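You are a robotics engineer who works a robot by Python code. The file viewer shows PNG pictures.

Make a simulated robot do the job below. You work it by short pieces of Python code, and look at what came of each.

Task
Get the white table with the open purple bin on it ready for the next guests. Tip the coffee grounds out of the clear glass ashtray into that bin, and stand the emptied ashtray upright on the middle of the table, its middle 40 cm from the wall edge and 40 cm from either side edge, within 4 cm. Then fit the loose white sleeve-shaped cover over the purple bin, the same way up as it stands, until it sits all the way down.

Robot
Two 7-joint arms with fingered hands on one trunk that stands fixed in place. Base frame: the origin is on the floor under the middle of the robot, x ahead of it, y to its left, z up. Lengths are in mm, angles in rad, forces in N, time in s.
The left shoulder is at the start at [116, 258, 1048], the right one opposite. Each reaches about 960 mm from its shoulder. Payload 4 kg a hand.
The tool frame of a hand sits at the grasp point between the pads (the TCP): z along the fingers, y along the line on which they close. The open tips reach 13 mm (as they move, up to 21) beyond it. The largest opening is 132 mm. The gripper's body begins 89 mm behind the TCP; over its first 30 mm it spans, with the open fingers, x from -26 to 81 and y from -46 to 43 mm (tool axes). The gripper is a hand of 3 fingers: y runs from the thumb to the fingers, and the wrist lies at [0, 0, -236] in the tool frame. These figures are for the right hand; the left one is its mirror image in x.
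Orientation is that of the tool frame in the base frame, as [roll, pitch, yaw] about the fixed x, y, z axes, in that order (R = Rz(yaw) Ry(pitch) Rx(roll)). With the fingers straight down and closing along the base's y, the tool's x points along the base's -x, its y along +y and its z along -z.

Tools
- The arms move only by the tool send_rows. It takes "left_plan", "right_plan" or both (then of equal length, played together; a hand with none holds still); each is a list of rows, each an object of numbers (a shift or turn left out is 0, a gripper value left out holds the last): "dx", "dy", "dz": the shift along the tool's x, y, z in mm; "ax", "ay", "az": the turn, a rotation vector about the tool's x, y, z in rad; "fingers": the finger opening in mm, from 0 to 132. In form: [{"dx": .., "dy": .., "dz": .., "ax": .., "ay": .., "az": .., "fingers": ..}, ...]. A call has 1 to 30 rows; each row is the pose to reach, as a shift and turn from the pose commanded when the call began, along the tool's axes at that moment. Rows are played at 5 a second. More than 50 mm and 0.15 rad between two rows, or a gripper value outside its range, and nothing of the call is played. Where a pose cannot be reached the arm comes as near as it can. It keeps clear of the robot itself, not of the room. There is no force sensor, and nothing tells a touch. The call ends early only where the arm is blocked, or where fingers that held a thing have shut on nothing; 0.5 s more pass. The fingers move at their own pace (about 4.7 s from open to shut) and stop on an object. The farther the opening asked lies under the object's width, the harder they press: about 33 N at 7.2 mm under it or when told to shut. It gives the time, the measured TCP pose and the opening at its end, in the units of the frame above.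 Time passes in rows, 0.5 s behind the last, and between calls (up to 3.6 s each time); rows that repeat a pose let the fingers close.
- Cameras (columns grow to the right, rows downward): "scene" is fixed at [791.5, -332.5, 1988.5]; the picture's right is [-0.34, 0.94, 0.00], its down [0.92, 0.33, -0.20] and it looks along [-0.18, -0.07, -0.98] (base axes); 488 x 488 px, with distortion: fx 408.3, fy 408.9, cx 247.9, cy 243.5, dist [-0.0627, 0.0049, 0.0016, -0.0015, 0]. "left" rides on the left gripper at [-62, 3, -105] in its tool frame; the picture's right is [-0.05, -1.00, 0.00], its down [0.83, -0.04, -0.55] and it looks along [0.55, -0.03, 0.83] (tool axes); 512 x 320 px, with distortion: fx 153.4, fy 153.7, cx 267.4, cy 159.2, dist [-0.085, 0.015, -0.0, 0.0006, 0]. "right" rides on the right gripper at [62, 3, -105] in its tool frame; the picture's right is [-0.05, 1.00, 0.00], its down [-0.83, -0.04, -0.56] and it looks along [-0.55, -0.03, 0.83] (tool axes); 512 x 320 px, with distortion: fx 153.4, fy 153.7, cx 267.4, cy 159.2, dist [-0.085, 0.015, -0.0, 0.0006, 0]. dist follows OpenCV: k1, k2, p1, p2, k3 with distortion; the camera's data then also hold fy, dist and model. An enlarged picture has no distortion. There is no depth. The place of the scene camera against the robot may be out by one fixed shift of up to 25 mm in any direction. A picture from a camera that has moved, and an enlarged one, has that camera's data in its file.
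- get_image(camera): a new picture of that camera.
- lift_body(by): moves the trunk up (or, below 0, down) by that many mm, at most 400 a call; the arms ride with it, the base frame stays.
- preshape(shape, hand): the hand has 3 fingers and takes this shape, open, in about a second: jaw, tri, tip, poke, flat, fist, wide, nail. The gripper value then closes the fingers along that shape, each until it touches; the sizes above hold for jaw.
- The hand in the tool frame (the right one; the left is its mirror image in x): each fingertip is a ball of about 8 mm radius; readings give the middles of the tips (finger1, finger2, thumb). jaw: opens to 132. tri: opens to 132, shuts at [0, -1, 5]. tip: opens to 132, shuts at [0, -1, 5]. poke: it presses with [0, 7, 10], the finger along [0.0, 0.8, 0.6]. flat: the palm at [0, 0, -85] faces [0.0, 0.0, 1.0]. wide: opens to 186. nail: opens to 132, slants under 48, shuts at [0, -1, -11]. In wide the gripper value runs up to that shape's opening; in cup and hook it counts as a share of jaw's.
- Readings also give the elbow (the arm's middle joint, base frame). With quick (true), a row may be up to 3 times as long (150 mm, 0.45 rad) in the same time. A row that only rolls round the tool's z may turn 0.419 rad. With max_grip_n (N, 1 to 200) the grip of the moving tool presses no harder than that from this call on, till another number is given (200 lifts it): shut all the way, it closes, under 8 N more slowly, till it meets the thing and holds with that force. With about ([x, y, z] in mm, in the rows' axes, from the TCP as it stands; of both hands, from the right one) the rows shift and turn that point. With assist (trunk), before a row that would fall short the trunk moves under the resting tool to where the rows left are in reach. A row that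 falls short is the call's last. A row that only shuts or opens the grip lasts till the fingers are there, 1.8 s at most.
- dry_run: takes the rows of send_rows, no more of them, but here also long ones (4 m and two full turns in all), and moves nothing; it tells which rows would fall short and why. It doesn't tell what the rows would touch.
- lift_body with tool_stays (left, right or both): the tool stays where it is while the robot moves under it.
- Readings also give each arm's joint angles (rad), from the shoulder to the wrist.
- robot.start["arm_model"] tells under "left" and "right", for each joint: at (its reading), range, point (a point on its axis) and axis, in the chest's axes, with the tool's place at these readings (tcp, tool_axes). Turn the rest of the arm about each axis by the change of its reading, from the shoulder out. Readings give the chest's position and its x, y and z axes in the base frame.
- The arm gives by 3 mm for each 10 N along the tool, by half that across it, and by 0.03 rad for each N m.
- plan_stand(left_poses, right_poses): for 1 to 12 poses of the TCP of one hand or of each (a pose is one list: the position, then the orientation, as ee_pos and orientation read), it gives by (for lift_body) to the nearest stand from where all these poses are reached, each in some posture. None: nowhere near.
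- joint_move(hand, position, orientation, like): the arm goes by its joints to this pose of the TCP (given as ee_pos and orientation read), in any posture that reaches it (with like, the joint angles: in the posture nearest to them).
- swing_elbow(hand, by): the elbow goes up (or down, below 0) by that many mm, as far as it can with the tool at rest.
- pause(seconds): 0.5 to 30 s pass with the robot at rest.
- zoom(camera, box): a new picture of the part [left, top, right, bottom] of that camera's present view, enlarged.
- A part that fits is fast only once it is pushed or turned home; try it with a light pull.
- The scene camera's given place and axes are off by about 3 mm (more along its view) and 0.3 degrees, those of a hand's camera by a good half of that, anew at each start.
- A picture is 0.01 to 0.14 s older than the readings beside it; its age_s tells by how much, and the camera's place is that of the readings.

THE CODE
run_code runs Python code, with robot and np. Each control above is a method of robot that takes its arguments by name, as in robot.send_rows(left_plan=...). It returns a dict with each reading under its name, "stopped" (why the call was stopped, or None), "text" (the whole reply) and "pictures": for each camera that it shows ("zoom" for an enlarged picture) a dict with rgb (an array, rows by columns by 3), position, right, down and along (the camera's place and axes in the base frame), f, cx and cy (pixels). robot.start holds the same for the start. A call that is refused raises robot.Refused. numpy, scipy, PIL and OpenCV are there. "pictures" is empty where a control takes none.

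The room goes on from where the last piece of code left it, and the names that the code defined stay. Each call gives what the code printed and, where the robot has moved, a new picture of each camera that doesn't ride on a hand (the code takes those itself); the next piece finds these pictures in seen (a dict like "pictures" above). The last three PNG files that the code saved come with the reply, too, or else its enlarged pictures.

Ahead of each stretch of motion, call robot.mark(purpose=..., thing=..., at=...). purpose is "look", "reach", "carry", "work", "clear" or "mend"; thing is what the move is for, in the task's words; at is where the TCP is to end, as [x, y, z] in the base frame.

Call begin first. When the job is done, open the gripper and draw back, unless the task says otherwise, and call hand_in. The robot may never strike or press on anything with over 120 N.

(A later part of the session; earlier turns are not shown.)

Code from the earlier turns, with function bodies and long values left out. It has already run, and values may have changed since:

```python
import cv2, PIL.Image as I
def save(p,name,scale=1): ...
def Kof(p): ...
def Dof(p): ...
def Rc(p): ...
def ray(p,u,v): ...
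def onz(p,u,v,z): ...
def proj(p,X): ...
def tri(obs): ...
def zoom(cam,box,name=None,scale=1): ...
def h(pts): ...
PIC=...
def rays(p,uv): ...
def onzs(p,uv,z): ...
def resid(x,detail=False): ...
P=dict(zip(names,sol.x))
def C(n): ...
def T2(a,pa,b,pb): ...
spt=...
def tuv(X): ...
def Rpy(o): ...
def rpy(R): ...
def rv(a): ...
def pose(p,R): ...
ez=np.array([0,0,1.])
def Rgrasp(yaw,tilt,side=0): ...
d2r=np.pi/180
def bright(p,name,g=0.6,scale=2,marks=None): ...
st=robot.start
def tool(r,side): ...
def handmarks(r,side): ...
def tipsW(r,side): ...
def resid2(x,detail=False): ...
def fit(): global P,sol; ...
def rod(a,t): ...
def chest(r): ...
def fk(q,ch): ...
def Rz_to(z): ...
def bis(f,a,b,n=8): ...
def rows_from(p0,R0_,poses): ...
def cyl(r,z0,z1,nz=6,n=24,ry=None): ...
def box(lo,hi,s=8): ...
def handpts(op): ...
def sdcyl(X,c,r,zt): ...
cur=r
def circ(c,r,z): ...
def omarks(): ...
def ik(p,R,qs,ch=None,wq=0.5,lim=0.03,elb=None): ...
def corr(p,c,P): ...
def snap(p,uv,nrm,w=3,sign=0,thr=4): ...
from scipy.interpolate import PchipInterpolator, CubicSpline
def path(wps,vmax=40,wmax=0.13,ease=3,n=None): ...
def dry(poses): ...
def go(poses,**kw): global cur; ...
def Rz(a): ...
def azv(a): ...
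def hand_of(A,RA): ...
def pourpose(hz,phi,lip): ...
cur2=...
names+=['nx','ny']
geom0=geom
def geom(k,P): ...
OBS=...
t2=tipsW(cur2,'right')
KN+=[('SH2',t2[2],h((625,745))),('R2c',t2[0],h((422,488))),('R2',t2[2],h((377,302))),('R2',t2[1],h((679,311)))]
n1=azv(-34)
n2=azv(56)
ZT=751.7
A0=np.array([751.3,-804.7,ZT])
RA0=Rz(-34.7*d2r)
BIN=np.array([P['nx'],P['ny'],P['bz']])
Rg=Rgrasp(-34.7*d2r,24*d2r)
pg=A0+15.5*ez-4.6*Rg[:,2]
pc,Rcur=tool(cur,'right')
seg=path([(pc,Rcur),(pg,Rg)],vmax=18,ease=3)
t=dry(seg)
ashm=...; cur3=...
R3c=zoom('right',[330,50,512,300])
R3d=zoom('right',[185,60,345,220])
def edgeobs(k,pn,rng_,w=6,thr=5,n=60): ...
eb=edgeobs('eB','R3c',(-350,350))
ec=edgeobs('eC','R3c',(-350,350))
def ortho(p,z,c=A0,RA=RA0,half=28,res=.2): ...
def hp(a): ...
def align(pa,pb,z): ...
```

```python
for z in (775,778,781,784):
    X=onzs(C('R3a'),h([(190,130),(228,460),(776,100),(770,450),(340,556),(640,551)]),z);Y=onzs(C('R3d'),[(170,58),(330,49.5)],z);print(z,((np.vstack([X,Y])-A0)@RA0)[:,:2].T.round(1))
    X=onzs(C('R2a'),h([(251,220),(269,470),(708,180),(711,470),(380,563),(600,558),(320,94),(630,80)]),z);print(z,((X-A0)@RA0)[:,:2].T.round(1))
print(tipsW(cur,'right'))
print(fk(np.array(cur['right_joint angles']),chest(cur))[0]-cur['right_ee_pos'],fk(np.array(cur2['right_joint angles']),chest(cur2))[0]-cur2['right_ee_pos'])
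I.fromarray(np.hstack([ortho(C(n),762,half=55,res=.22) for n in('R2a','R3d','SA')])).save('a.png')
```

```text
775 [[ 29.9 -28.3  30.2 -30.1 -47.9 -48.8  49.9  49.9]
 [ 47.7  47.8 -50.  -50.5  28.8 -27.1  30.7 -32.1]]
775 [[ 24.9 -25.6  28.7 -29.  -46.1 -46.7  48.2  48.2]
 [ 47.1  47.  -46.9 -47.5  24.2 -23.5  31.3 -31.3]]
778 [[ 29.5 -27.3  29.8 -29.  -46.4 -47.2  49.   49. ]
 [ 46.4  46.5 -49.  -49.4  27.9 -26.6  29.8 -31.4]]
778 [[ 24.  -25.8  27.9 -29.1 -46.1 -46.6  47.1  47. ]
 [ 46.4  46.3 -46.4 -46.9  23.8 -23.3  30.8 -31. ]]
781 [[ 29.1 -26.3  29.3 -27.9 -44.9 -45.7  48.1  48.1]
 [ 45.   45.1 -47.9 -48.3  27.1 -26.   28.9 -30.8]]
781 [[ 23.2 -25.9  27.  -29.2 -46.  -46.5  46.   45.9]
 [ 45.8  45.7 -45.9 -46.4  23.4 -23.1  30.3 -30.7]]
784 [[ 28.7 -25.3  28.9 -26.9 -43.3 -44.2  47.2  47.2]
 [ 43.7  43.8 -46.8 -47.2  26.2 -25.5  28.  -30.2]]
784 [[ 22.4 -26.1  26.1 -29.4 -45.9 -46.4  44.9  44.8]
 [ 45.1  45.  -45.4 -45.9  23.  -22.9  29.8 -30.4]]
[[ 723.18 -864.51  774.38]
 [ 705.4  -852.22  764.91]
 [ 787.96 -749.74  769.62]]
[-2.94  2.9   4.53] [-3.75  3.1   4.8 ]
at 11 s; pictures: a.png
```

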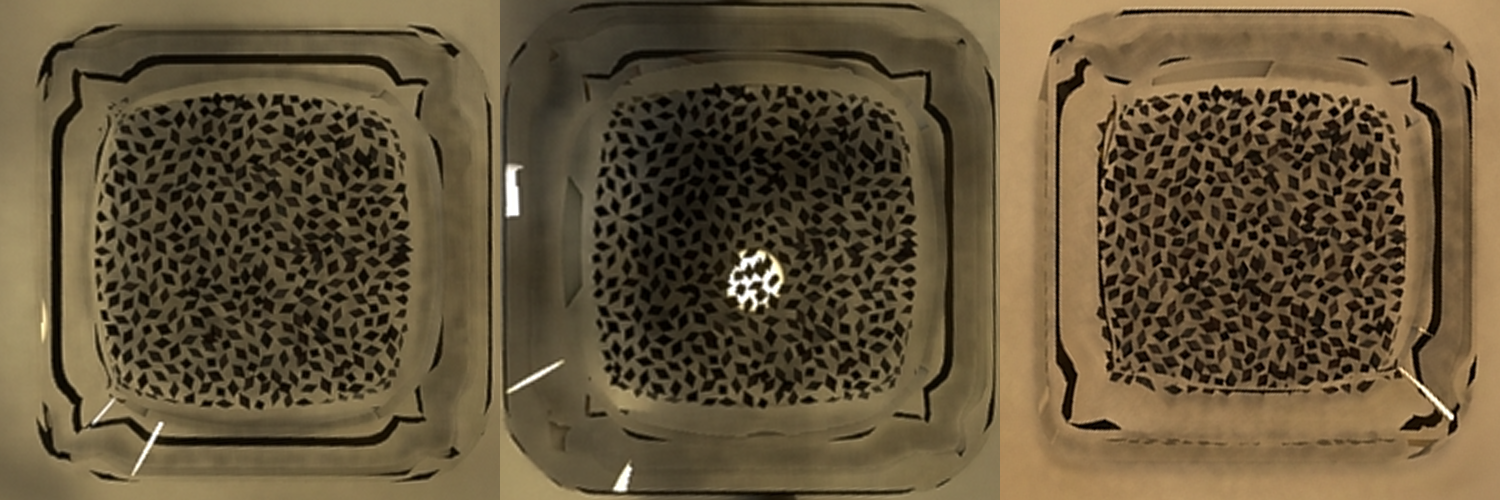

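```python
robot.mark(purpose='reach',thing='clear glass ashtray',at=[float(x) for x in pg])
cur=robot.send_rows(right_plan=[dict(dy=1.0,fingers=78)]);print(cur['text']);cur4=cur
R4d=zoom('right',[185,60,345,220]);PIC['R4d']=(R4d,'r');bright(C('R4d'),'a.png',.8,marks=handmarks(cur,'right')[:1])
```

```text
clock: 12.7
left_ee_pos: [487.5, -42.6, 1077.0]
left_orientation: [-3.14, 0.0, -3.14]
left_opening: 131.6
left_shape: jaw
left_fingertips: [[-12.0, 74.4, 5.2], [11.7, 73.9, 5.4], [-0.1, -75.6, 4.0]]
left_joint angles: [2.845, 0.18, -1.415, 1.25, -0.916, 2.007, -0.286]
left_elbow: [424.6, 289.3, 1139.6]
right_ee_pos: [747.9, -803.9, 772.9]
right_orientation: [-3.141, -0.413, -0.602]
right_opening: 81.6
right_shape: jaw
right_fingertips: [[12.0, 49.8, 5.1], [-12.0, 49.6, 4.8], [-0.1, -52.6, 4.3]]
right_joint angles: [-0.435, 2.128, 0.358, 0.529, -0.785, 1.103, -1.676]
right_elbow: [349.1, -541.0, 990.9]
right joints allow a turn about the tool's z of: [4.712, -1.222]
trunk travel left (down, up): [0.0, 461.0]
chest position: [149.5, -2.1, 925.8]
chest axes: [[0.855, 0.0014, -0.5185], [0.0, 1.0, 0.0026], [0.5186, -0.0022, 0.855]]
at 13 s; pictures: scene, a.png
```

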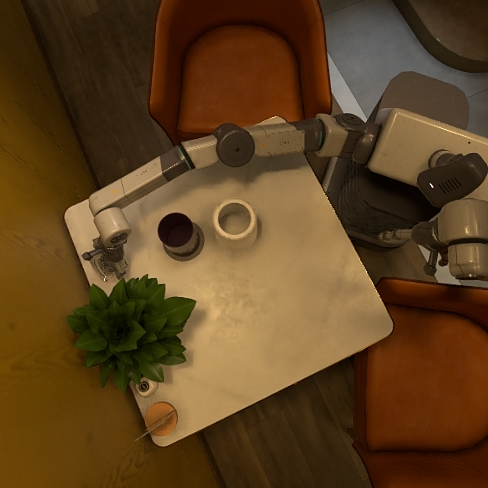

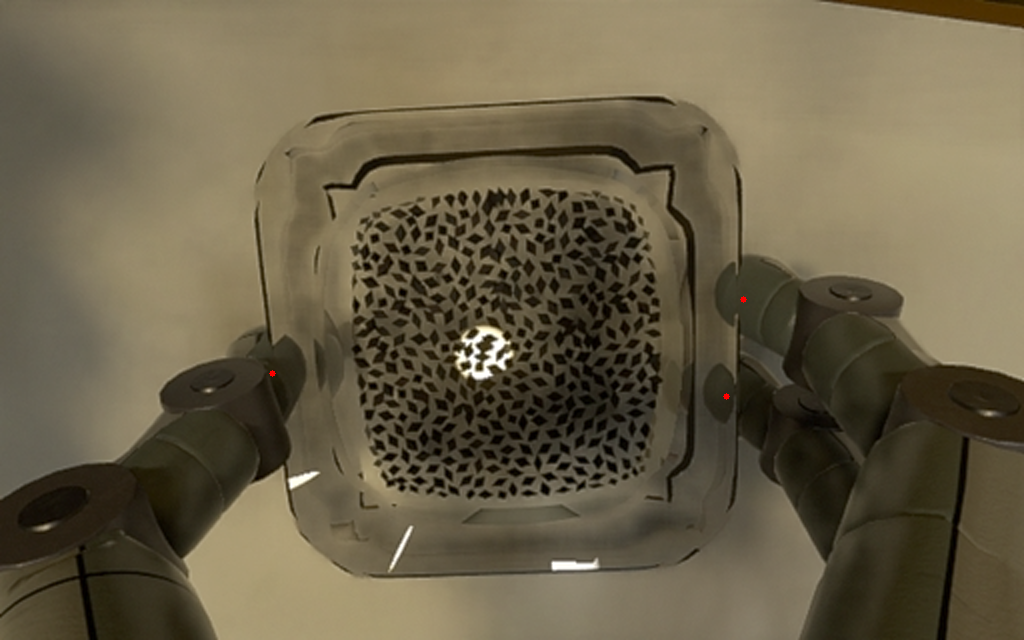

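```python
r2t=[(247,220),(312,208),(310,318),(267,315),(265,393),(187,432),(5,485),(120,78)]
for a in spt:
    for b in r2t:
        X,e=T2('SP',a,'R2',b)
        if e[0]<2.5 and 800<X[2]<1100: print(a,b,X.round(),round(e[0],1),tuv(X).round(),(proj(C('RZ4'),X)[0]*2).round())
X=onzs(C('R4d'),h([(254,215),(292,505),(743,190),(736,480),(390,578),(610,574),(320,117),(660,96)]),783);E=((X-A0)@RA0)[:,:2];print(E.T.round(1))
cen=np.array([E[4:,0].mean(),E[:4,1].mean(),0]);print(cen)
pc,Rcur=tool(cur,'right');A1=A0+RA0@cen;RA1=Rz(-35*d2r)
GR=RA1.T@Rcur;Gp=RA1.T@(pc-A1);print(Gp)
X=onzs(C('R4d'),h([(720,122),(675,168),(325,186),(275,145),(695,300),(500,150)]),783);print(((X-A1)@RA1)[:,:2].round(1))
```

```text
(520, 147) (267, 315) [ 770. -680.  890.] 0.0 [235. -65.] [391. 181.]
(552, 146) (310, 318) [ 765. -675.  863.] 0.7 [228. -65.] [404. 148.]
(612, 123) (265, 393) [ 747. -648.  886.] 0.3 [196. -58.] [431. 151.]
(612, 123) (187, 432) [ 748. -640.  916.] 0.3 [191. -52.] [436. 184.]
(590, 168) (310, 318) [ 770. -661.  845.] 2.4 [221. -52.] [428. 135.]
(667, 148) (265, 393) [ 750. -626.  868.] 1.4 [183. -41.] [466. 134.]
(667, 148) (187, 432) [ 751. -618.  902.] 1.4 [177. -34.] [472. 171.]
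(722, 186) (265, 393) [ 756. -602.  846.] 0.9 [170. -20.] [504. 118.]
(722, 186) (187, 432) [ 757. -593.  886.] 0.9 [164. -13.] [511. 159.]
[[ 29.9 -27.8  30.  -25.8 -44.7 -45.3  46.6  46.9]
 [ 44.6  43.9 -47.2 -47.   24.9 -21.3  30.1 -32. ]]
[ 0.9  -1.41  0.  ]
[-4.15  0.11 21.2 ]
[[ 41.3 -41.2]
 [ 33.8 -33.1]
 [ 33.4  32.1]
 [ 41.1  40.7]
 [  9.7 -37.1]
 [ 38.3  -1.1]]
at 13 s; pictures: none, as the robot has not moved
```

```python
def rsq(hw,rc):
    o=[]
    for k,(sx,sy) in enumerate(((1,1),(-1,1),(-1,-1),(1,-1))):
        for a in np.linspace(0,np.pi/2,6): o.append([sx*(hw-rc)+rc*np.cos(a+k*np.pi/2),sy*(hw-rc)+rc*np.sin(a+k*np.pi/2)])
    o=np.array(o+[o[0]]);return np.vstack([np.linspace(o[i],o[i+1],max(2,int(np.linalg.norm(o[i+1]-o[i])/4)),endpoint=False) for i in range(len(o)-1)])
ASH=np.vstack([np.c_[rsq(46,15),np.full(len(rsq(46,15)),z)] for z in (0,8,16,24,32)]+[box([-38,-38,0],[38,38,0],5)])
LIP=np.array([40,-40,29.])
LEAF=np.array([[819,-740,988],[770,-680,890],[765,-675,863],[748,-640,915],[750,-626,866],[758,-577,956],[770,-628,961]])
def sdring(X,c,ri,ro,zt):
    r=np.hypot(X[:,0]-c[0],X[:,1]-c[1]);a=np.abs(r-(ri+ro)/2)-(ro-ri)/2;b=X[:,2]-zt
    return np.where((a>0)|(b>0),np.hypot(np.maximum(a,0),np.maximum(b,0)),np.maximum(a,b))
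HP,HR=handpts(88);COV=np.array([P['cx'],P['cy'],P['cz']])
def ash_of(p,R): RA=R@GR.T;return p-RA@Gp,RA
def clear(p,R):
    A,RA=ash_of(p,R);Xa=A+ASH@RA.T;Xh=p+HP@R.T;X=np.vstack([Xa,Xh]);rr=np.r_[np.zeros(len(Xa)),HR]
    return np.array([sdring(Xa,BIN,47,51,BIN[2]).min(),(sdring(Xh,BIN,47,51,BIN[2])-HR).min(),(sdcyl(X,COV,65,COV[2])-rr).min(),(np.linalg.norm(X[:,None]-LEAF,axis=2)-rr[:,None]).min(),400-(tuv(X)[:,0]+rr).max()]).round()
HZ=-125
for phi in (10,20,30,45,60,75,90,105,120,135):
    print(phi,[(dz,list(clear(*hand_of(*pourpose(HZ,phi,BIN-10*azv(HZ)+dz*ez)))[:2].astype(int).tolist())) for dz in (0,10,20,30,40)],clear(*hand_of(*pourpose(HZ,phi,BIN-10*azv(HZ)+20*ez)))[2:])
```

```text
10 [(0, [-2, -2]), (10, [-2, 2]), (20, [-2, 5]), (30, [5, 13]), (40, [15, 22])] [ 28.  60. 275.]
20 [(0, [-2, 0]), (10, [-2, 3]), (20, [-1, 10]), (30, [9, 18]), (40, [19, 28])] [ 30.  60. 275.]
30 [(0, [-2, 0]), (10, [-1, 5]), (20, [3, 14]), (30, [13, 23]), (40, [22, 33])] [ 35.  60. 274.]
45 [(0, [-2, 1]), (10, [1, 8]), (20, [8, 17]), (30, [17, 27]), (40, [25, 37])] [ 44.  63. 273.]
60 [(0, [-1, 4]), (10, [5, 12]), (20, [12, 21]), (30, [19, 31]), (40, [27, 41])] [ 49.  69. 271.]
75 [(0, [4, 7]), (10, [8, 15]), (20, [14, 25]), (30, [23, 34]), (40, [32, 44])] [ 54.  80. 268.]
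90 [(0, [7, 9]), (10, [11, 18]), (20, [20, 28]), (30, [29, 37]), (40, [39, 47])] [ 60.  90. 266.]
105 [(0, [10, 5]), (10, [18, 14]), (20, [27, 24]), (30, [36, 34]), (40, [46, 44])] [ 64.  97. 263.]
120 [(0, [17, -4]), (10, [25, 5]), (20, [34, 15]), (30, [43, 25]), (40, [51, 35])] [ 65. 105. 261.]
135 [(0, [20, -13]), (10, [28, -6]), (20, [37, 3]), (30, [45, 12]), (40, [52, 22])] [ 65. 112. 259.]
at 13 s; pictures: none, as the robot has not moved
```

```python
DZ=PchipInterpolator([0,10,20,30,45,60,75,90,105,120,135],[50,44,37,31,24,19,16,15,16,19,30])
def pp_(phi,off=-10): return hand_of(*pourpose(HZ,phi,BIN+off*azv(HZ)+DZ(phi)*ez))
pc,Rcur=tool(cur,'right')
wps=[(pc,Rcur),hand_of(A1+[-10,6,50],RA1),hand_of(A1+[-45,30,140],Rz(-45*d2r)),hand_of(np.array([655,-705,930.]),Rz(-62*d2r)),pp_(8)]
seg=[(pc,Rcur,68.)]+path(wps,vmax=24,wmax=.1,ease=4);print(len(seg))
cl=np.array([clear(s[0],s[1]) for s in seg]);print(cl.T)
t=dry(seg[::2]+[pp_(a) for a in (20,40,60,80,100,120,135)]);print(t)
if t.startswith('every') and cl.min()>10:
    robot.mark(purpose='carry',thing='clear glass ashtray',at=[float(x) for x in seg[-1][0]])
    go(seg);cur5=cur
    R5=robot.get_image(camera='right')['pictures']['right'];PIC['R5']=(R5,'r')
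    def omarks():
        cv=(P['cx'],P['cy']);b=(P['nx'],P['ny'])
        return [(circ(cv,P['cri'],P['cz']),(255,0,0),True),(circ(cv,P['cro'],P['zt']),(255,0,0),True),(circ(b,P['br'],P['bz']),(0,255,0),True),(circ(b,P['bpr'],P['zt']+1),(0,255,0),True)]
    def am(): return ashm(*ash_of(*tool(cur,'right')),hw=45.7,H=31.3)[1:]
    R5d=zoom('right',[185,60,345,220]);PIC['R5d']=(R5d,'r');bright(C('R5d'),'b.png',.8,marks=am()+omarks())
    bright(C('R5'),'a.png',.8,marks=omarks()+am())
    S5=zoom('scene',[125,175,255,305]);PIC['S5']=(S5,'s');bright(C('S5'),'c.png',.8,marks=omarks()+am())
```

```text
22
[[132. 131. 129. 126. 122. 116. 110. 102.  91.  77.  62.  47.  37.  34.
   33.  31.  28.  25.  24.  22.  21.  20.]
 [ 74.  75.  77.  81.  86.  85.  85.  86.  91.  95.  99.  89.  73.  55.
   40.  35.  41.  42.  32.  27.  26.  26.]
 [215. 216. 218. 221. 223. 225. 226. 226. 222. 214. 202. 189. 174. 153.
  130. 108.  87.  68.  53.  44.  39.  36.]
 [ 69.  69.  69.  66.  61.  56.  54.  53.  57.  60.  64.  70.  67.  60.
   53.  53.  48.  49.  53.  55.  57.  59.]
 [ 38.  39.  41.  44.  48.  56.  64.  74.  87. 102. 120. 139. 159. 177.
  194. 211. 227. 244. 256. 266. 272. 276.]]
every row is in reach
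right fingertips at the last pose, as now bent (base frame): [[588.0, -599.0, 941.0], [572.0, -593.0, 959.0], [608.0, -680.0, 1001.0]]
clock: 18.2
right_ee_pos: [644.9, -559.4, 941.2]
right_orientation: [-3.035, -0.318, -1.431]
right_opening: 81.4
right_shape: jaw
right_fingertips: [[12.0, 49.8, 5.1], [-12.0, 49.6, 4.8], [-0.1, -52.6, 4.3]]
right_joint angles: [0.44, 2.311, 0.098, 1.408, -1.129, 1.48, -0.209]
right_elbow: [229.3, -507.7, 1136.9]
right joints allow a turn about the tool's z of: [3.316, -2.793]
trunk travel left (down, up): [0.0, 461.0]
chest position: [149.4, -1.6, 926.0]
chest axes: [[0.8553, 0.0011, -0.5182], [0.0, 1.0, 0.0022], [0.5182, -0.0019, 0.8553]]
stopped None
err [-0.42  1.64 -0.86] [-4.54 -2.05 -5.94]
at 18 s; pictures: scene, b.png, a.png, c.png
```

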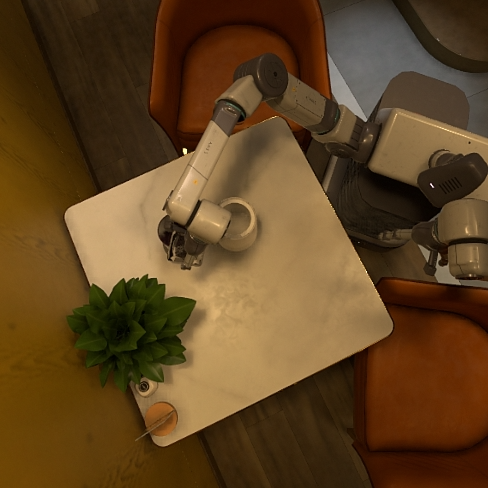

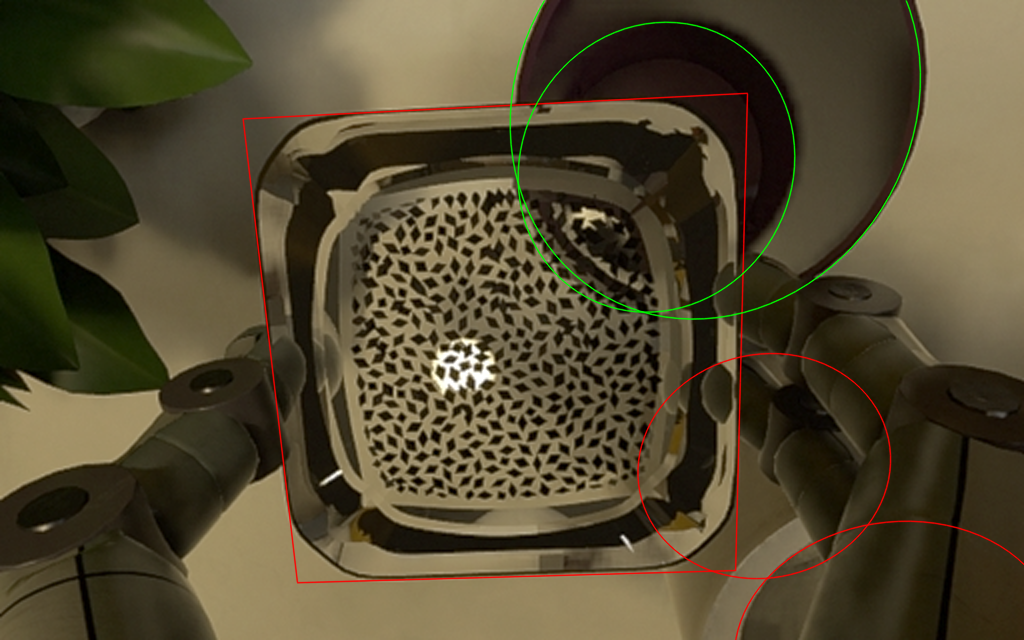

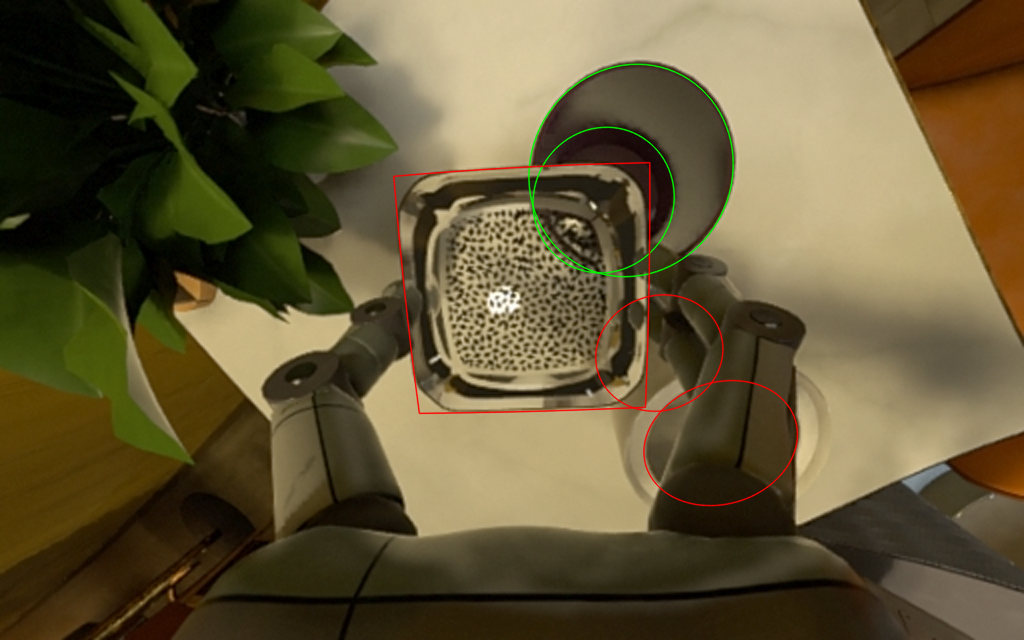

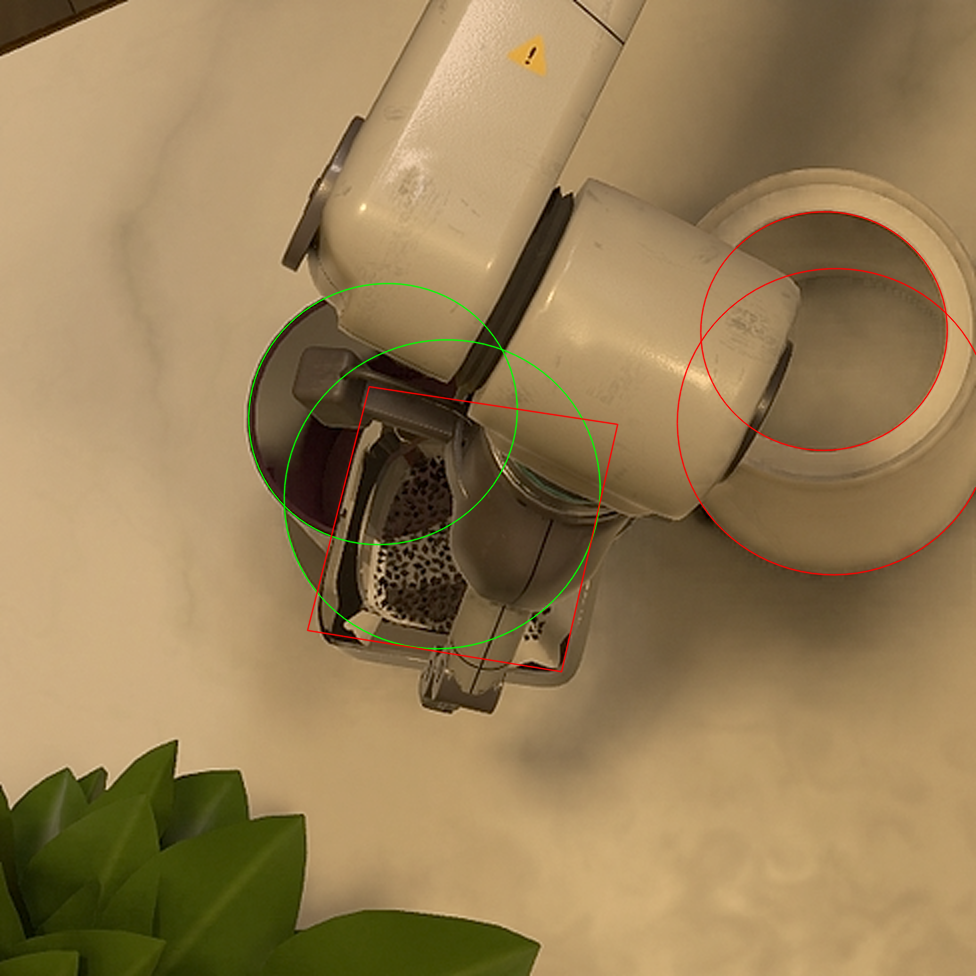

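```python
def ramp(a,b,step,ease=2):
    for N in range(1,200):
        w=np.array([min(1,(i+1)/(ease+1),(N-i)/(ease+1)) for i in range(N)])
        if w.sum()*step>=abs(b-a): return a+(b-a)*np.cumsum(w)/w.sum()
BIN=BIN+[-.5,-1.3,0]
seg=[pp_(a) for a in ramp(8,68,3.2)];print(len(seg))
robot.mark(purpose='work',thing='coffee grounds',at=[float(x) for x in seg[-1][0]])
go(seg)
def look():
    a=robot.get_image(camera='right')['pictures']['right'];bright(corr(a,'r',P),'a.png',.8,marks=omarks()[2:3])
    b=zoom('right',[185,55,375,215]);bright(b,'b.png',.7)
    c=zoom('scene',[135,185,235,285]);bright(c,'c.png',.7)
    return a,b,c
lk=look()
```

```text
21
clock: 22.8
right_ee_pos: [628.2, -588.8, 965.8]
right_orientation: [-2.311, 0.462, -1.363]
right_opening: 81.3
right_shape: jaw
right_fingertips: [[12.0, 49.8, 5.1], [-12.0, 49.6, 4.8], [-0.1, -52.6, 4.3]]
right_joint angles: [1.497, 1.838, -0.723, 1.415, -0.721, 1.267, -0.354]
right_elbow: [133.3, -592.0, 965.9]
right joints allow a turn about the tool's z of: [4.189, -2.618]
trunk travel left (down, up): [0.0, 461.0]
chest position: [148.9, -2.2, 926.2]
chest axes: [[0.8556, 0.0015, -0.5176], [0.0, 1.0, 0.0028], [0.5176, -0.0024, 0.8556]]
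stopped None
err [ 0.89 -1.45  0.15] [0.88 0.93 1.42]
at 23 s; pictures: scene, a.png, b.png, c.png
```

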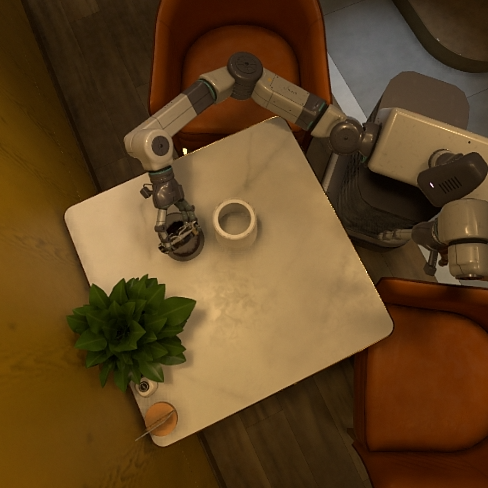

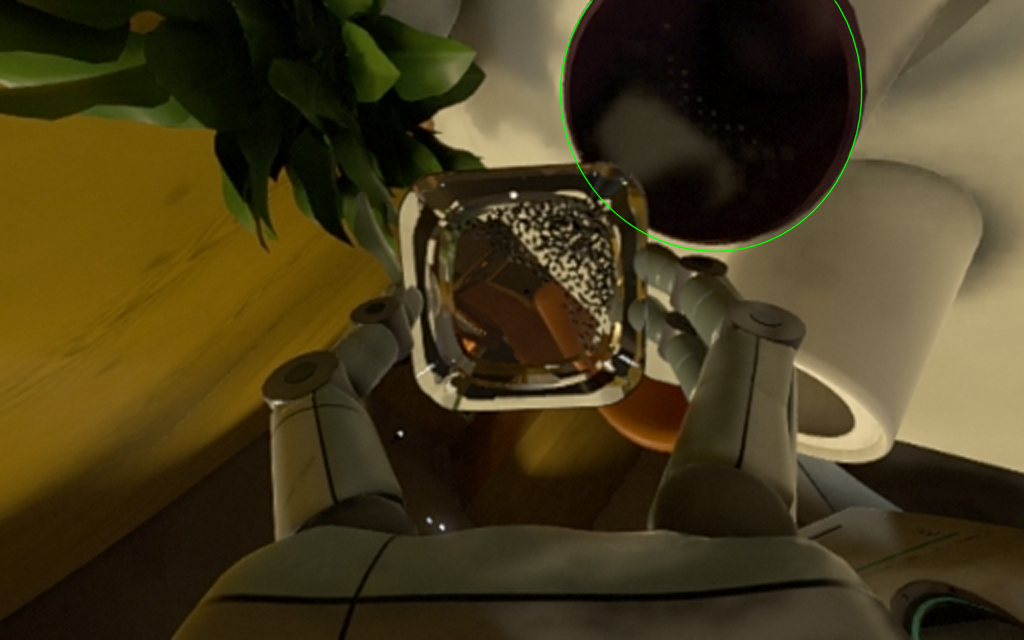

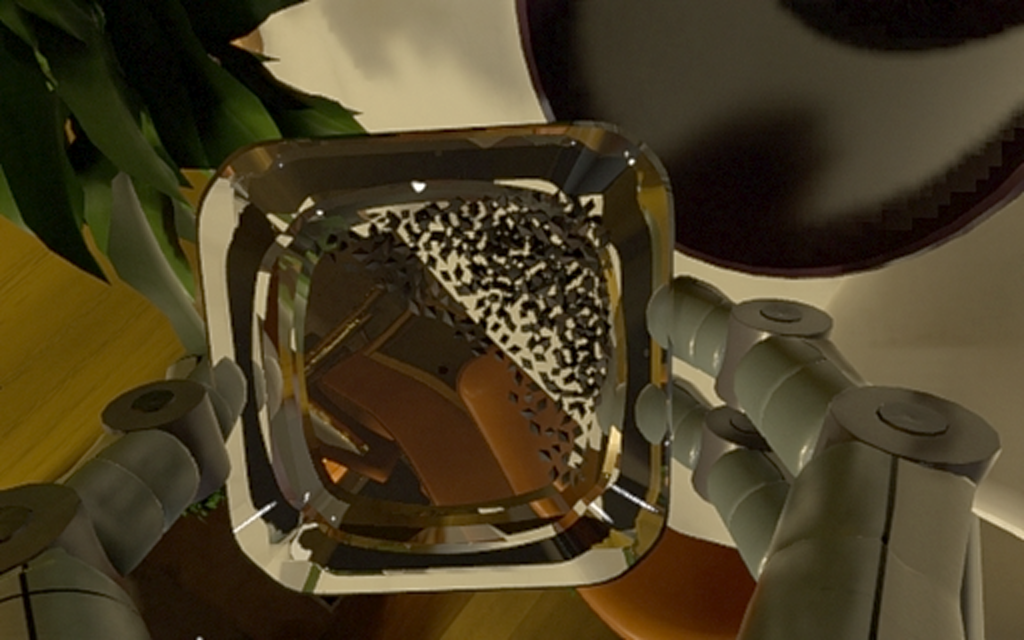

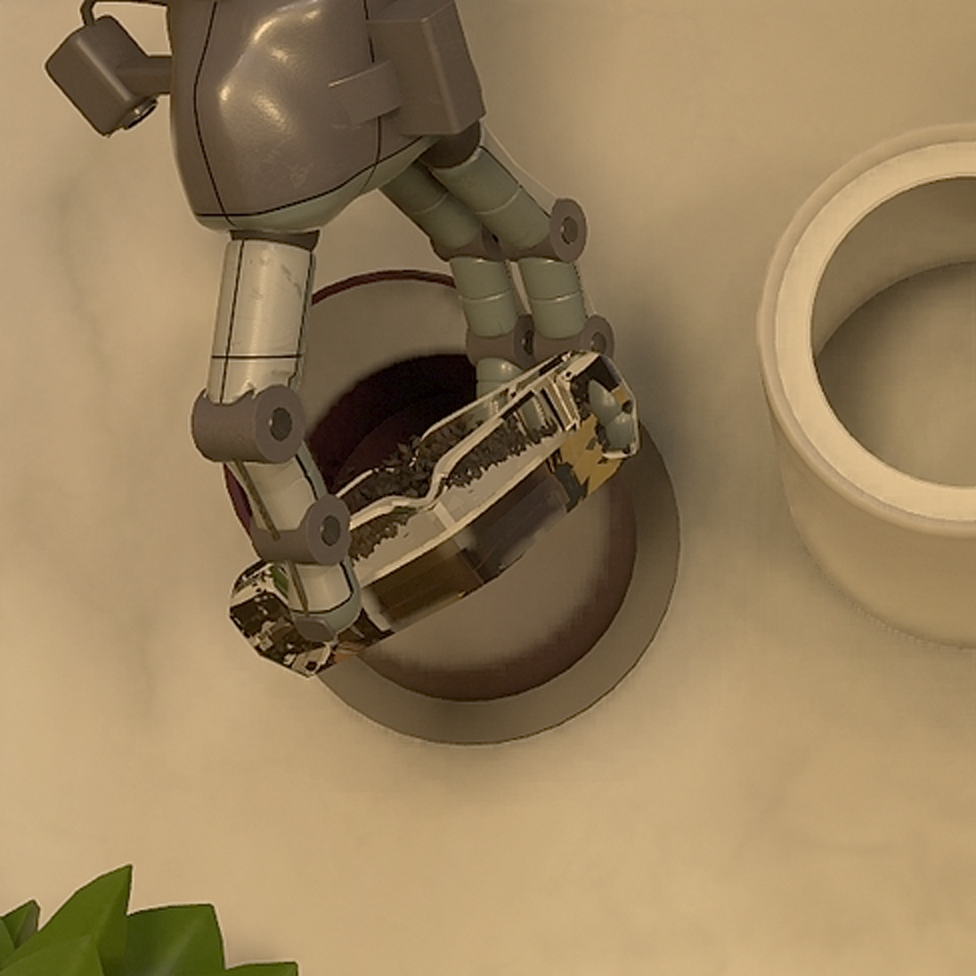

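```python
seg=[pp_(a,np.interp(a,[68,78],[-10,-6])) for a in ramp(68,108,1.7)];print(len(seg),np.array([clear(*s) for s in seg]).min(0))
robot.mark(purpose='work',thing='coffee grounds',at=[float(x) for x in seg[-1][0]])
go(seg)
lk=look()
pp,RR,pts,axs=fk(np.array(cur['right_joint angles']),chest(cur));print(pts[5],axs[5])
```

```text
26 [ 11.  19.  51.  75. 261.]
clock: 29.0
right_ee_pos: [601.2, -622.0, 969.9]
right_orientation: [-1.54, 0.829, -0.884]
right_opening: 81.4
right_shape: jaw
right_fingertips: [[12.0, 49.8, 5.1], [-12.0, 49.6, 4.8], [-0.1, -52.6, 4.3]]
right_joint angles: [1.899, 1.962, -1.457, 1.552, 0.15, 1.079, -0.852]
right_elbow: [79.0, -584.3, 931.8]
right joints allow a turn about the tool's z of: [4.363, -2.443]
trunk travel left (down, up): [0.0, 461.0]
chest position: [147.5, -2.7, 928.2]
chest axes: [[0.8558, 0.0015, -0.5173], [0.0, 1.0, 0.0029], [0.5173, -0.0025, 0.8558]]
stopped None
err [-0.56  1.84 -1.74] [ 6.29 -1.25 -4.92]
[ 411.57 -767.42  971.11] [ 0.05 -0.1   0.99]
at 30 s; pictures: scene, a.png, b.png, c.png
```

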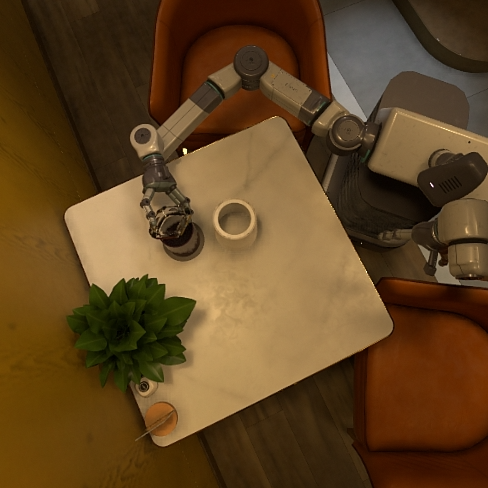

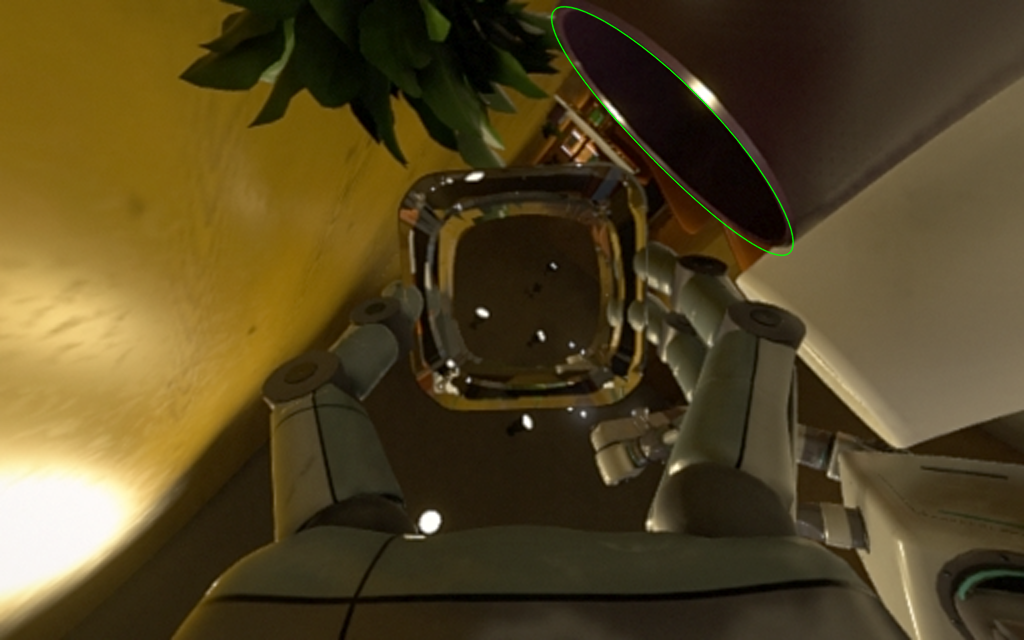

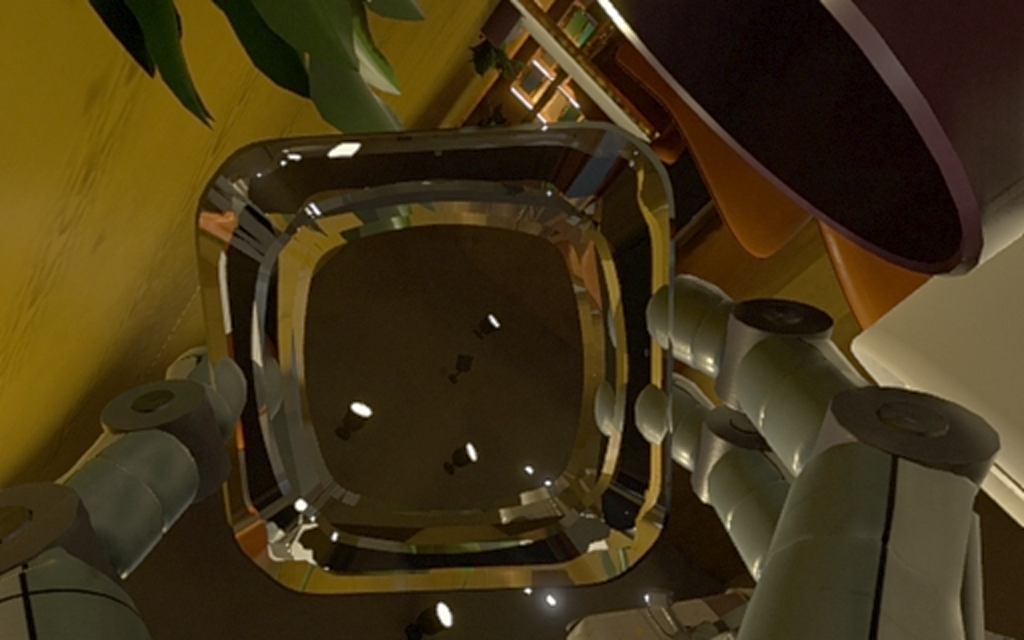

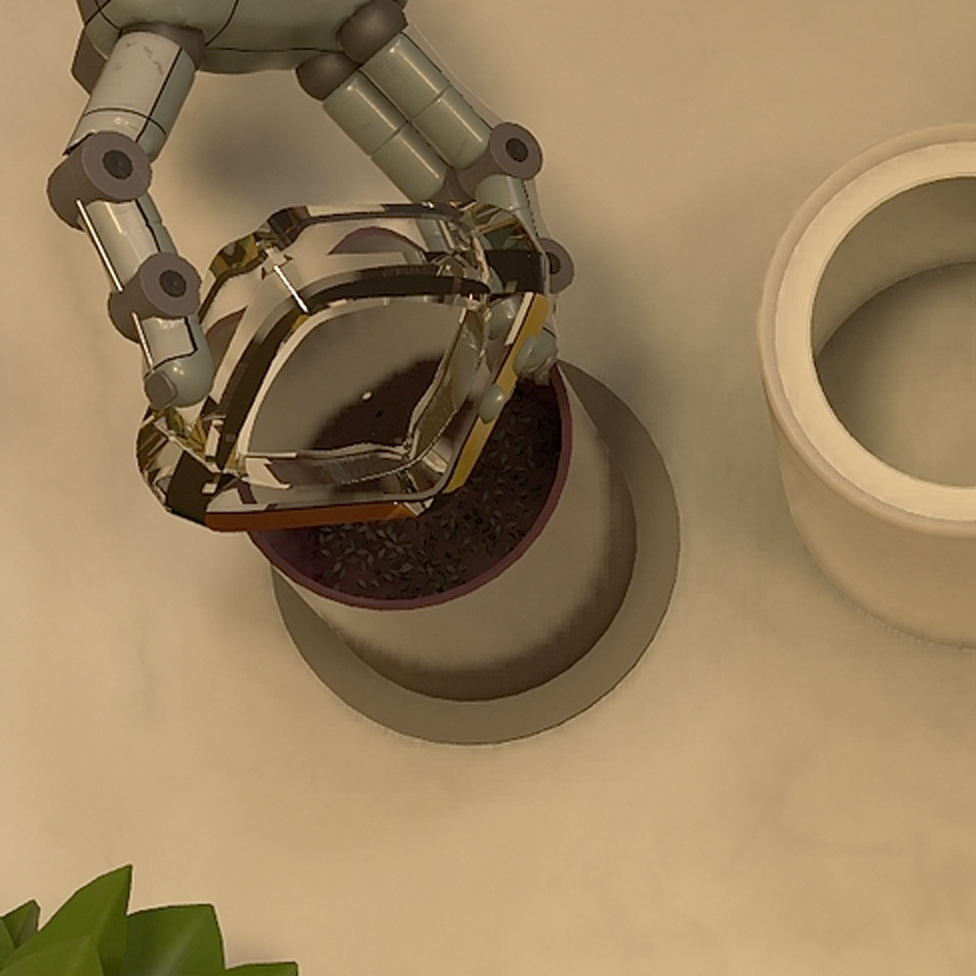

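```python
bright(zoom('right',[240,75,335,160]),'a.png',.5)
bright(zoom('scene',[145,200,200,255]),'b.png',.55)
TC=np.array([P['tx'],P['ty'],ZT])
HPo,HRo=handpts(104)
for yaw in (-80,-90,-100,-110,-120,-130,-140):
    s=''
    for off in (0,6,12,18):
        A=TC+off*azv(8);p,R=hand_of(A,Rz(yaw*d2r));Xa=A+ASH@Rz(yaw*d2r).T
        s+=' | off%d ash %.0f hand %.0f bin %.0f'%(off,sdcyl(Xa,COV,66,COV[2]).min(),(sdcyl(p+HPo@R.T,COV,65,COV[2])-HRo).min(),(sdcyl(p+HPo@R.T,BIN,51,BIN[2])-HRo).min())
    print(yaw,s)
print(T2('SP',(922,296),'R5',(193,463)),T2('SP',(922,296),'RZ4',(695,305)),T2('SP',(922,296),'RZ4',(680,288)))
```

```text
-80  | off0 ash 14 hand -11 bin 71 | off6 ash 20 hand -5 bin 74 | off12 ash 26 hand 1 bin 75 | off18 ash 32 hand 7 bin 76
-90  | off0 ash 14 hand -10 bin 72 | off6 ash 20 hand -4 bin 74 | off12 ash 26 hand 2 bin 77 | off18 ash 32 hand 8 bin 79
-100  | off0 ash 11 hand -7 bin 74 | off6 ash 17 hand -1 bin 76 | off12 ash 22 hand 5 bin 78 | off18 ash 28 hand 11 bin 81
-110  | off0 ash 6 hand -3 bin 74 | off6 ash 12 hand 2 bin 77 | off12 ash 18 hand 8 bin 80 | off18 ash 24 hand 14 bin 83
-120  | off0 ash 3 hand 3 bin 73 | off6 ash 9 hand 9 bin 76 | off12 ash 15 hand 14 bin 78 | off18 ash 21 hand 20 bin 82
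-130  | off0 ash 2 hand 11 bin 73 | off6 ash 8 hand 17 bin 75 | off12 ash 14 hand 22 bin 78 | off18 ash 20 hand 28 bin 81
-140  | off0 ash 2 hand 21 bin 74 | off6 ash 8 hand 26 bin 76 | off12 ash 14 hand 32 bin 78 | off18 ash 20 hand 37 bin 81
(array([ 771.88, -482.21,  984.63]), [0.33078458324315796, 0.33078458324324944]) (array([ 771.37, -475.99,  999.4 ]), [3.9485741859782997, 3.948574185978319]) (array([ 771.61, -481.14,  985.99]), [0.6244590661577007, 0.6244590661577816])
at 30 s; pictures: a.png, b.png
```

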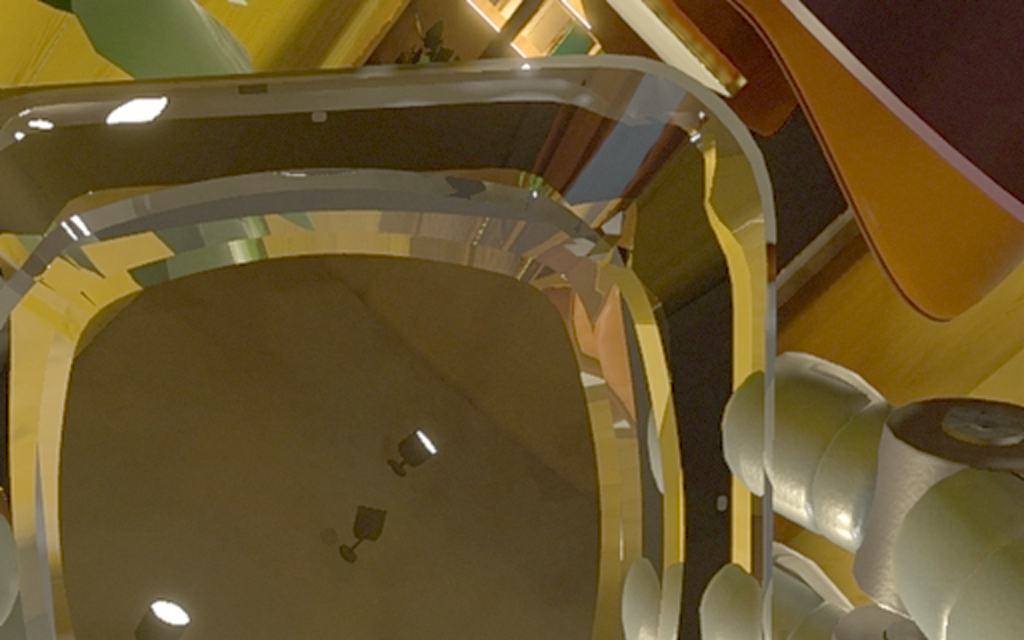

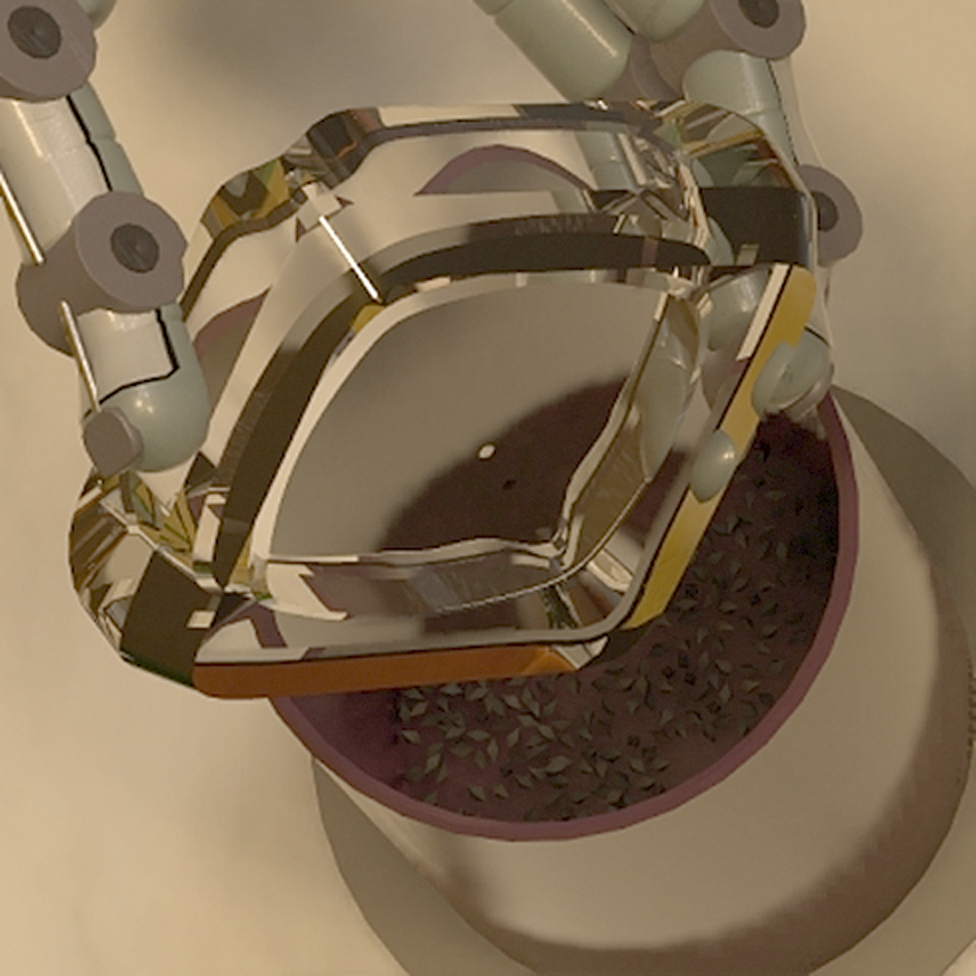

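```python
LEAF=np.vstack([LEAF,[[772,-482,985],[780,-540,985],[825,-510,975]]])
for a,b in (((857,601),(570,153)),((857,675),(641,152)),((840,481),(657,372)),((862,422),(570,153)),((857,601),(641,152)),((735,404),(612,424))): print(T2('SP',a,'RZ4',b))
pp,RR,pts,axs=fk(np.array(cur5['right_joint angles']),chest(cur5));w=pts[5]-(pp-cur5['right_ee_pos'])
print([(s,(proj(C('S5'),w+axs[5]*s)[0]*2).round()) for s in (-130,-120,-110,-50,-40,40,50)])
def armpts(q):
    pp,RR,pts,axs=fk(q,chest(cur));w=pts[5]+[3.5,-3,-4.5];a=axs[5];f=(pts[3]-pts[5]);f/=np.linalg.norm(f)
    return np.vstack([w+a*np.linspace(-85,10,6)[:,None],np.linspace(w-80*a,w+f*240-10*a,10),np.linspace(w+f*240,pts[3],4)])
CH=chest(cur)
for yaw in (-90,-100,-110,-120):
    for off,azo in ((16,8),(18,25)):
        out=[]
        q=np.array(cur5['right_joint angles'])
        for dz in (150,100,50,0):
            p,R=hand_of(TC+off*azv(azo)+dz*ez,Rz(yaw*d2r));q,e=ik(p,R,q,lim=.1);X=armpts(q)
            out.append(round(np.linalg.norm(X[:,None]-LEAF,axis=2).min()-45))
        print(yaw,off,out,q,round((sdcyl(p+HPo@R.T,COV,65,COV[2])-HRo).min()),round(sdcyl(X,COV,65,COV[2]).min()-40))
```

```text
(array([ 912.5 , -534.08,  722.68]), [39.56440454800017, 39.56440454800048])
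(array([ 949.8 , -496.73,  689.08]), [11.369437496002336, 11.369437496002279])
(array([ 847.75, -491.19,  991.71]), [6.2699003369415, 6.269900336941608])
(array([ 831.24, -537.24,  804.01]), [25.50429541975331, 25.504295419753447])
(array([ 913.17, -500.42,  726.45]), [6.595069349962291, 6.595069349962357])
(array([ 832.04, -525.13, 1036.19]), [0.3277445619967735, 0.3277445619967643])
[(-130, array([221., 133.])), (-120, array([255., 150.])), (-110, array([288., 167.])), (-50, array([485., 268.])), (-40, array([517., 285.])), (40, array([770., 414.])), (50, array([801., 430.]))]
-90 16 [161, 118, 76, 46] [ 0.02  2.4   0.27  1.59 -1.25  1.35  0.33] 6 100
-90 18 [162, 118, 77, 47] [ 0.01  2.4   0.29  1.59 -1.25  1.36  0.35] 7 100
-100 16 [153, 108, 65, 32] [-0.04  2.39  0.33  1.52 -1.24  1.43  0.47] 9 99
-100 18 [154, 109, 65, 33] [-0.05  2.39  0.35  1.53 -1.24  1.44  0.48] 10 100
-110 16 [145, 99, 53, 17] [-0.11  2.39  0.39  1.45 -1.22  1.51  0.61] 12 97
-110 18 [146, 99, 54, 18] [-0.12  2.39  0.41  1.46 -1.23  1.52  0.62] 14 98
-120 16 [137, 89, 42, 2] [-0.17  2.38  0.44  1.38 -1.21  1.59  0.74] 18 94
-120 18 [138, 90, 43, 3] [-0.18  2.38  0.46  1.38 -1.21  1.59  0.75] 21 94
at 30 s; pictures: none, as the robot has not moved
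```

```python
def intool(pn,r,uv,x):
    p,R=tool(r,'right');o,dd=ray(C(pn),*h(uv));ol=R.T@(o-p);dl=R.T@dd;return (ol+dl*(x-ol[0])/dl[0]).round(1)
for pn,r,a in (('R5',cur5,[(297,372),(373,308),(765,317),(703,265)]),('R3',cur3,[(301,372),(343,314),(775,321),(729,268)]),('R0',st,[(316,367),(335,312),(765,320),(738,266)])):
    print(pn,[intool(pn,r,uv,x) for uv,x in zip(a,(11,10,22,21))])
AT=TC+18*azv(25);RT=Rz(-106*d2r)
pc,Rcur=tool(cur,'right')
def ap(A,hz,phi): RA=pourpose(hz,phi,[0,0,0])[1];return hand_of(np.array(A,float),RA)
print(ash_of(pc,Rcur)[0])
wps=[(pc,Rcur),ap([630,-580,972],-130,75),ap([652,-525,950],-142,30),ap([AT[0],AT[1]-6,890],-150,4),hand_of(AT+70*ez,RT),hand_of(AT+12*ez,RT)]
seg=path(wps,vmax=24,wmax=.125,ease=3);print(len(seg))
cl=np.array([clear(s[0],s[1]) for s in seg]);print(cl.T)
print(dry(seg))
```

```text
R5 [array([ 11. , -61.5, -48.3]), array([ 10. , -54.9, -14.1]), array([ 22. ,  60.1, -47.6]), array([ 21. ,  59.8, -15.2])]
R3 [array([ 11. , -61. , -48.4]), array([ 10. , -65.8, -17.1]), array([ 22. ,  61.8, -49.2]), array([ 21. ,  67.5, -17.6])]
R0 [array([ 11. , -55.7, -46.7]), array([ 10. , -68. , -15.8]), array([ 22. ,  60.7, -48.9]), array([ 21. ,  72.3, -16.8])]
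[ 615.71 -606.46  973.71]
24
[[ 24.  24.  24.  24.  24.  24.  23.  21.  20.  20.  21.  23.  27.  34.
   44.  57.  66.  69.  71.  73.  73.  73.  73.  73.]
 [ 19.  21.  24.  29.  30.  32.  33.  35.  37.  40.  44.  50.  57.  67.
   78.  89.  99. 102. 105. 106.  97.  90.  88.  87.]
 [ 62.  62.  62.  61.  60.  58.  56.  54.  51.  49.  47.  45.  44.  39.
   32.  25.  19.  18.  18.  19.  19.  19.  19.  19.]
 [ 99.  98.  97.  96.  95.  94.  90.  85.  80.  75.  71.  68.  67.  69.
   58.  53.  54.  66.  68.  71.  78.  82.  84.  86.]
 [264. 264. 266. 268. 270. 273. 276. 279. 283. 286. 290. 295. 300. 308.
  317. 326. 332. 335. 336. 337. 337. 337. 337. 337.]]
every row is in reach
right fingertips at the last pose, as now bent (base frame): [[615.0, -459.0, 785.0], [621.0, -438.0, 775.0], [717.0, -475.0, 781.0]]
at 30 s; pictures: scene
```

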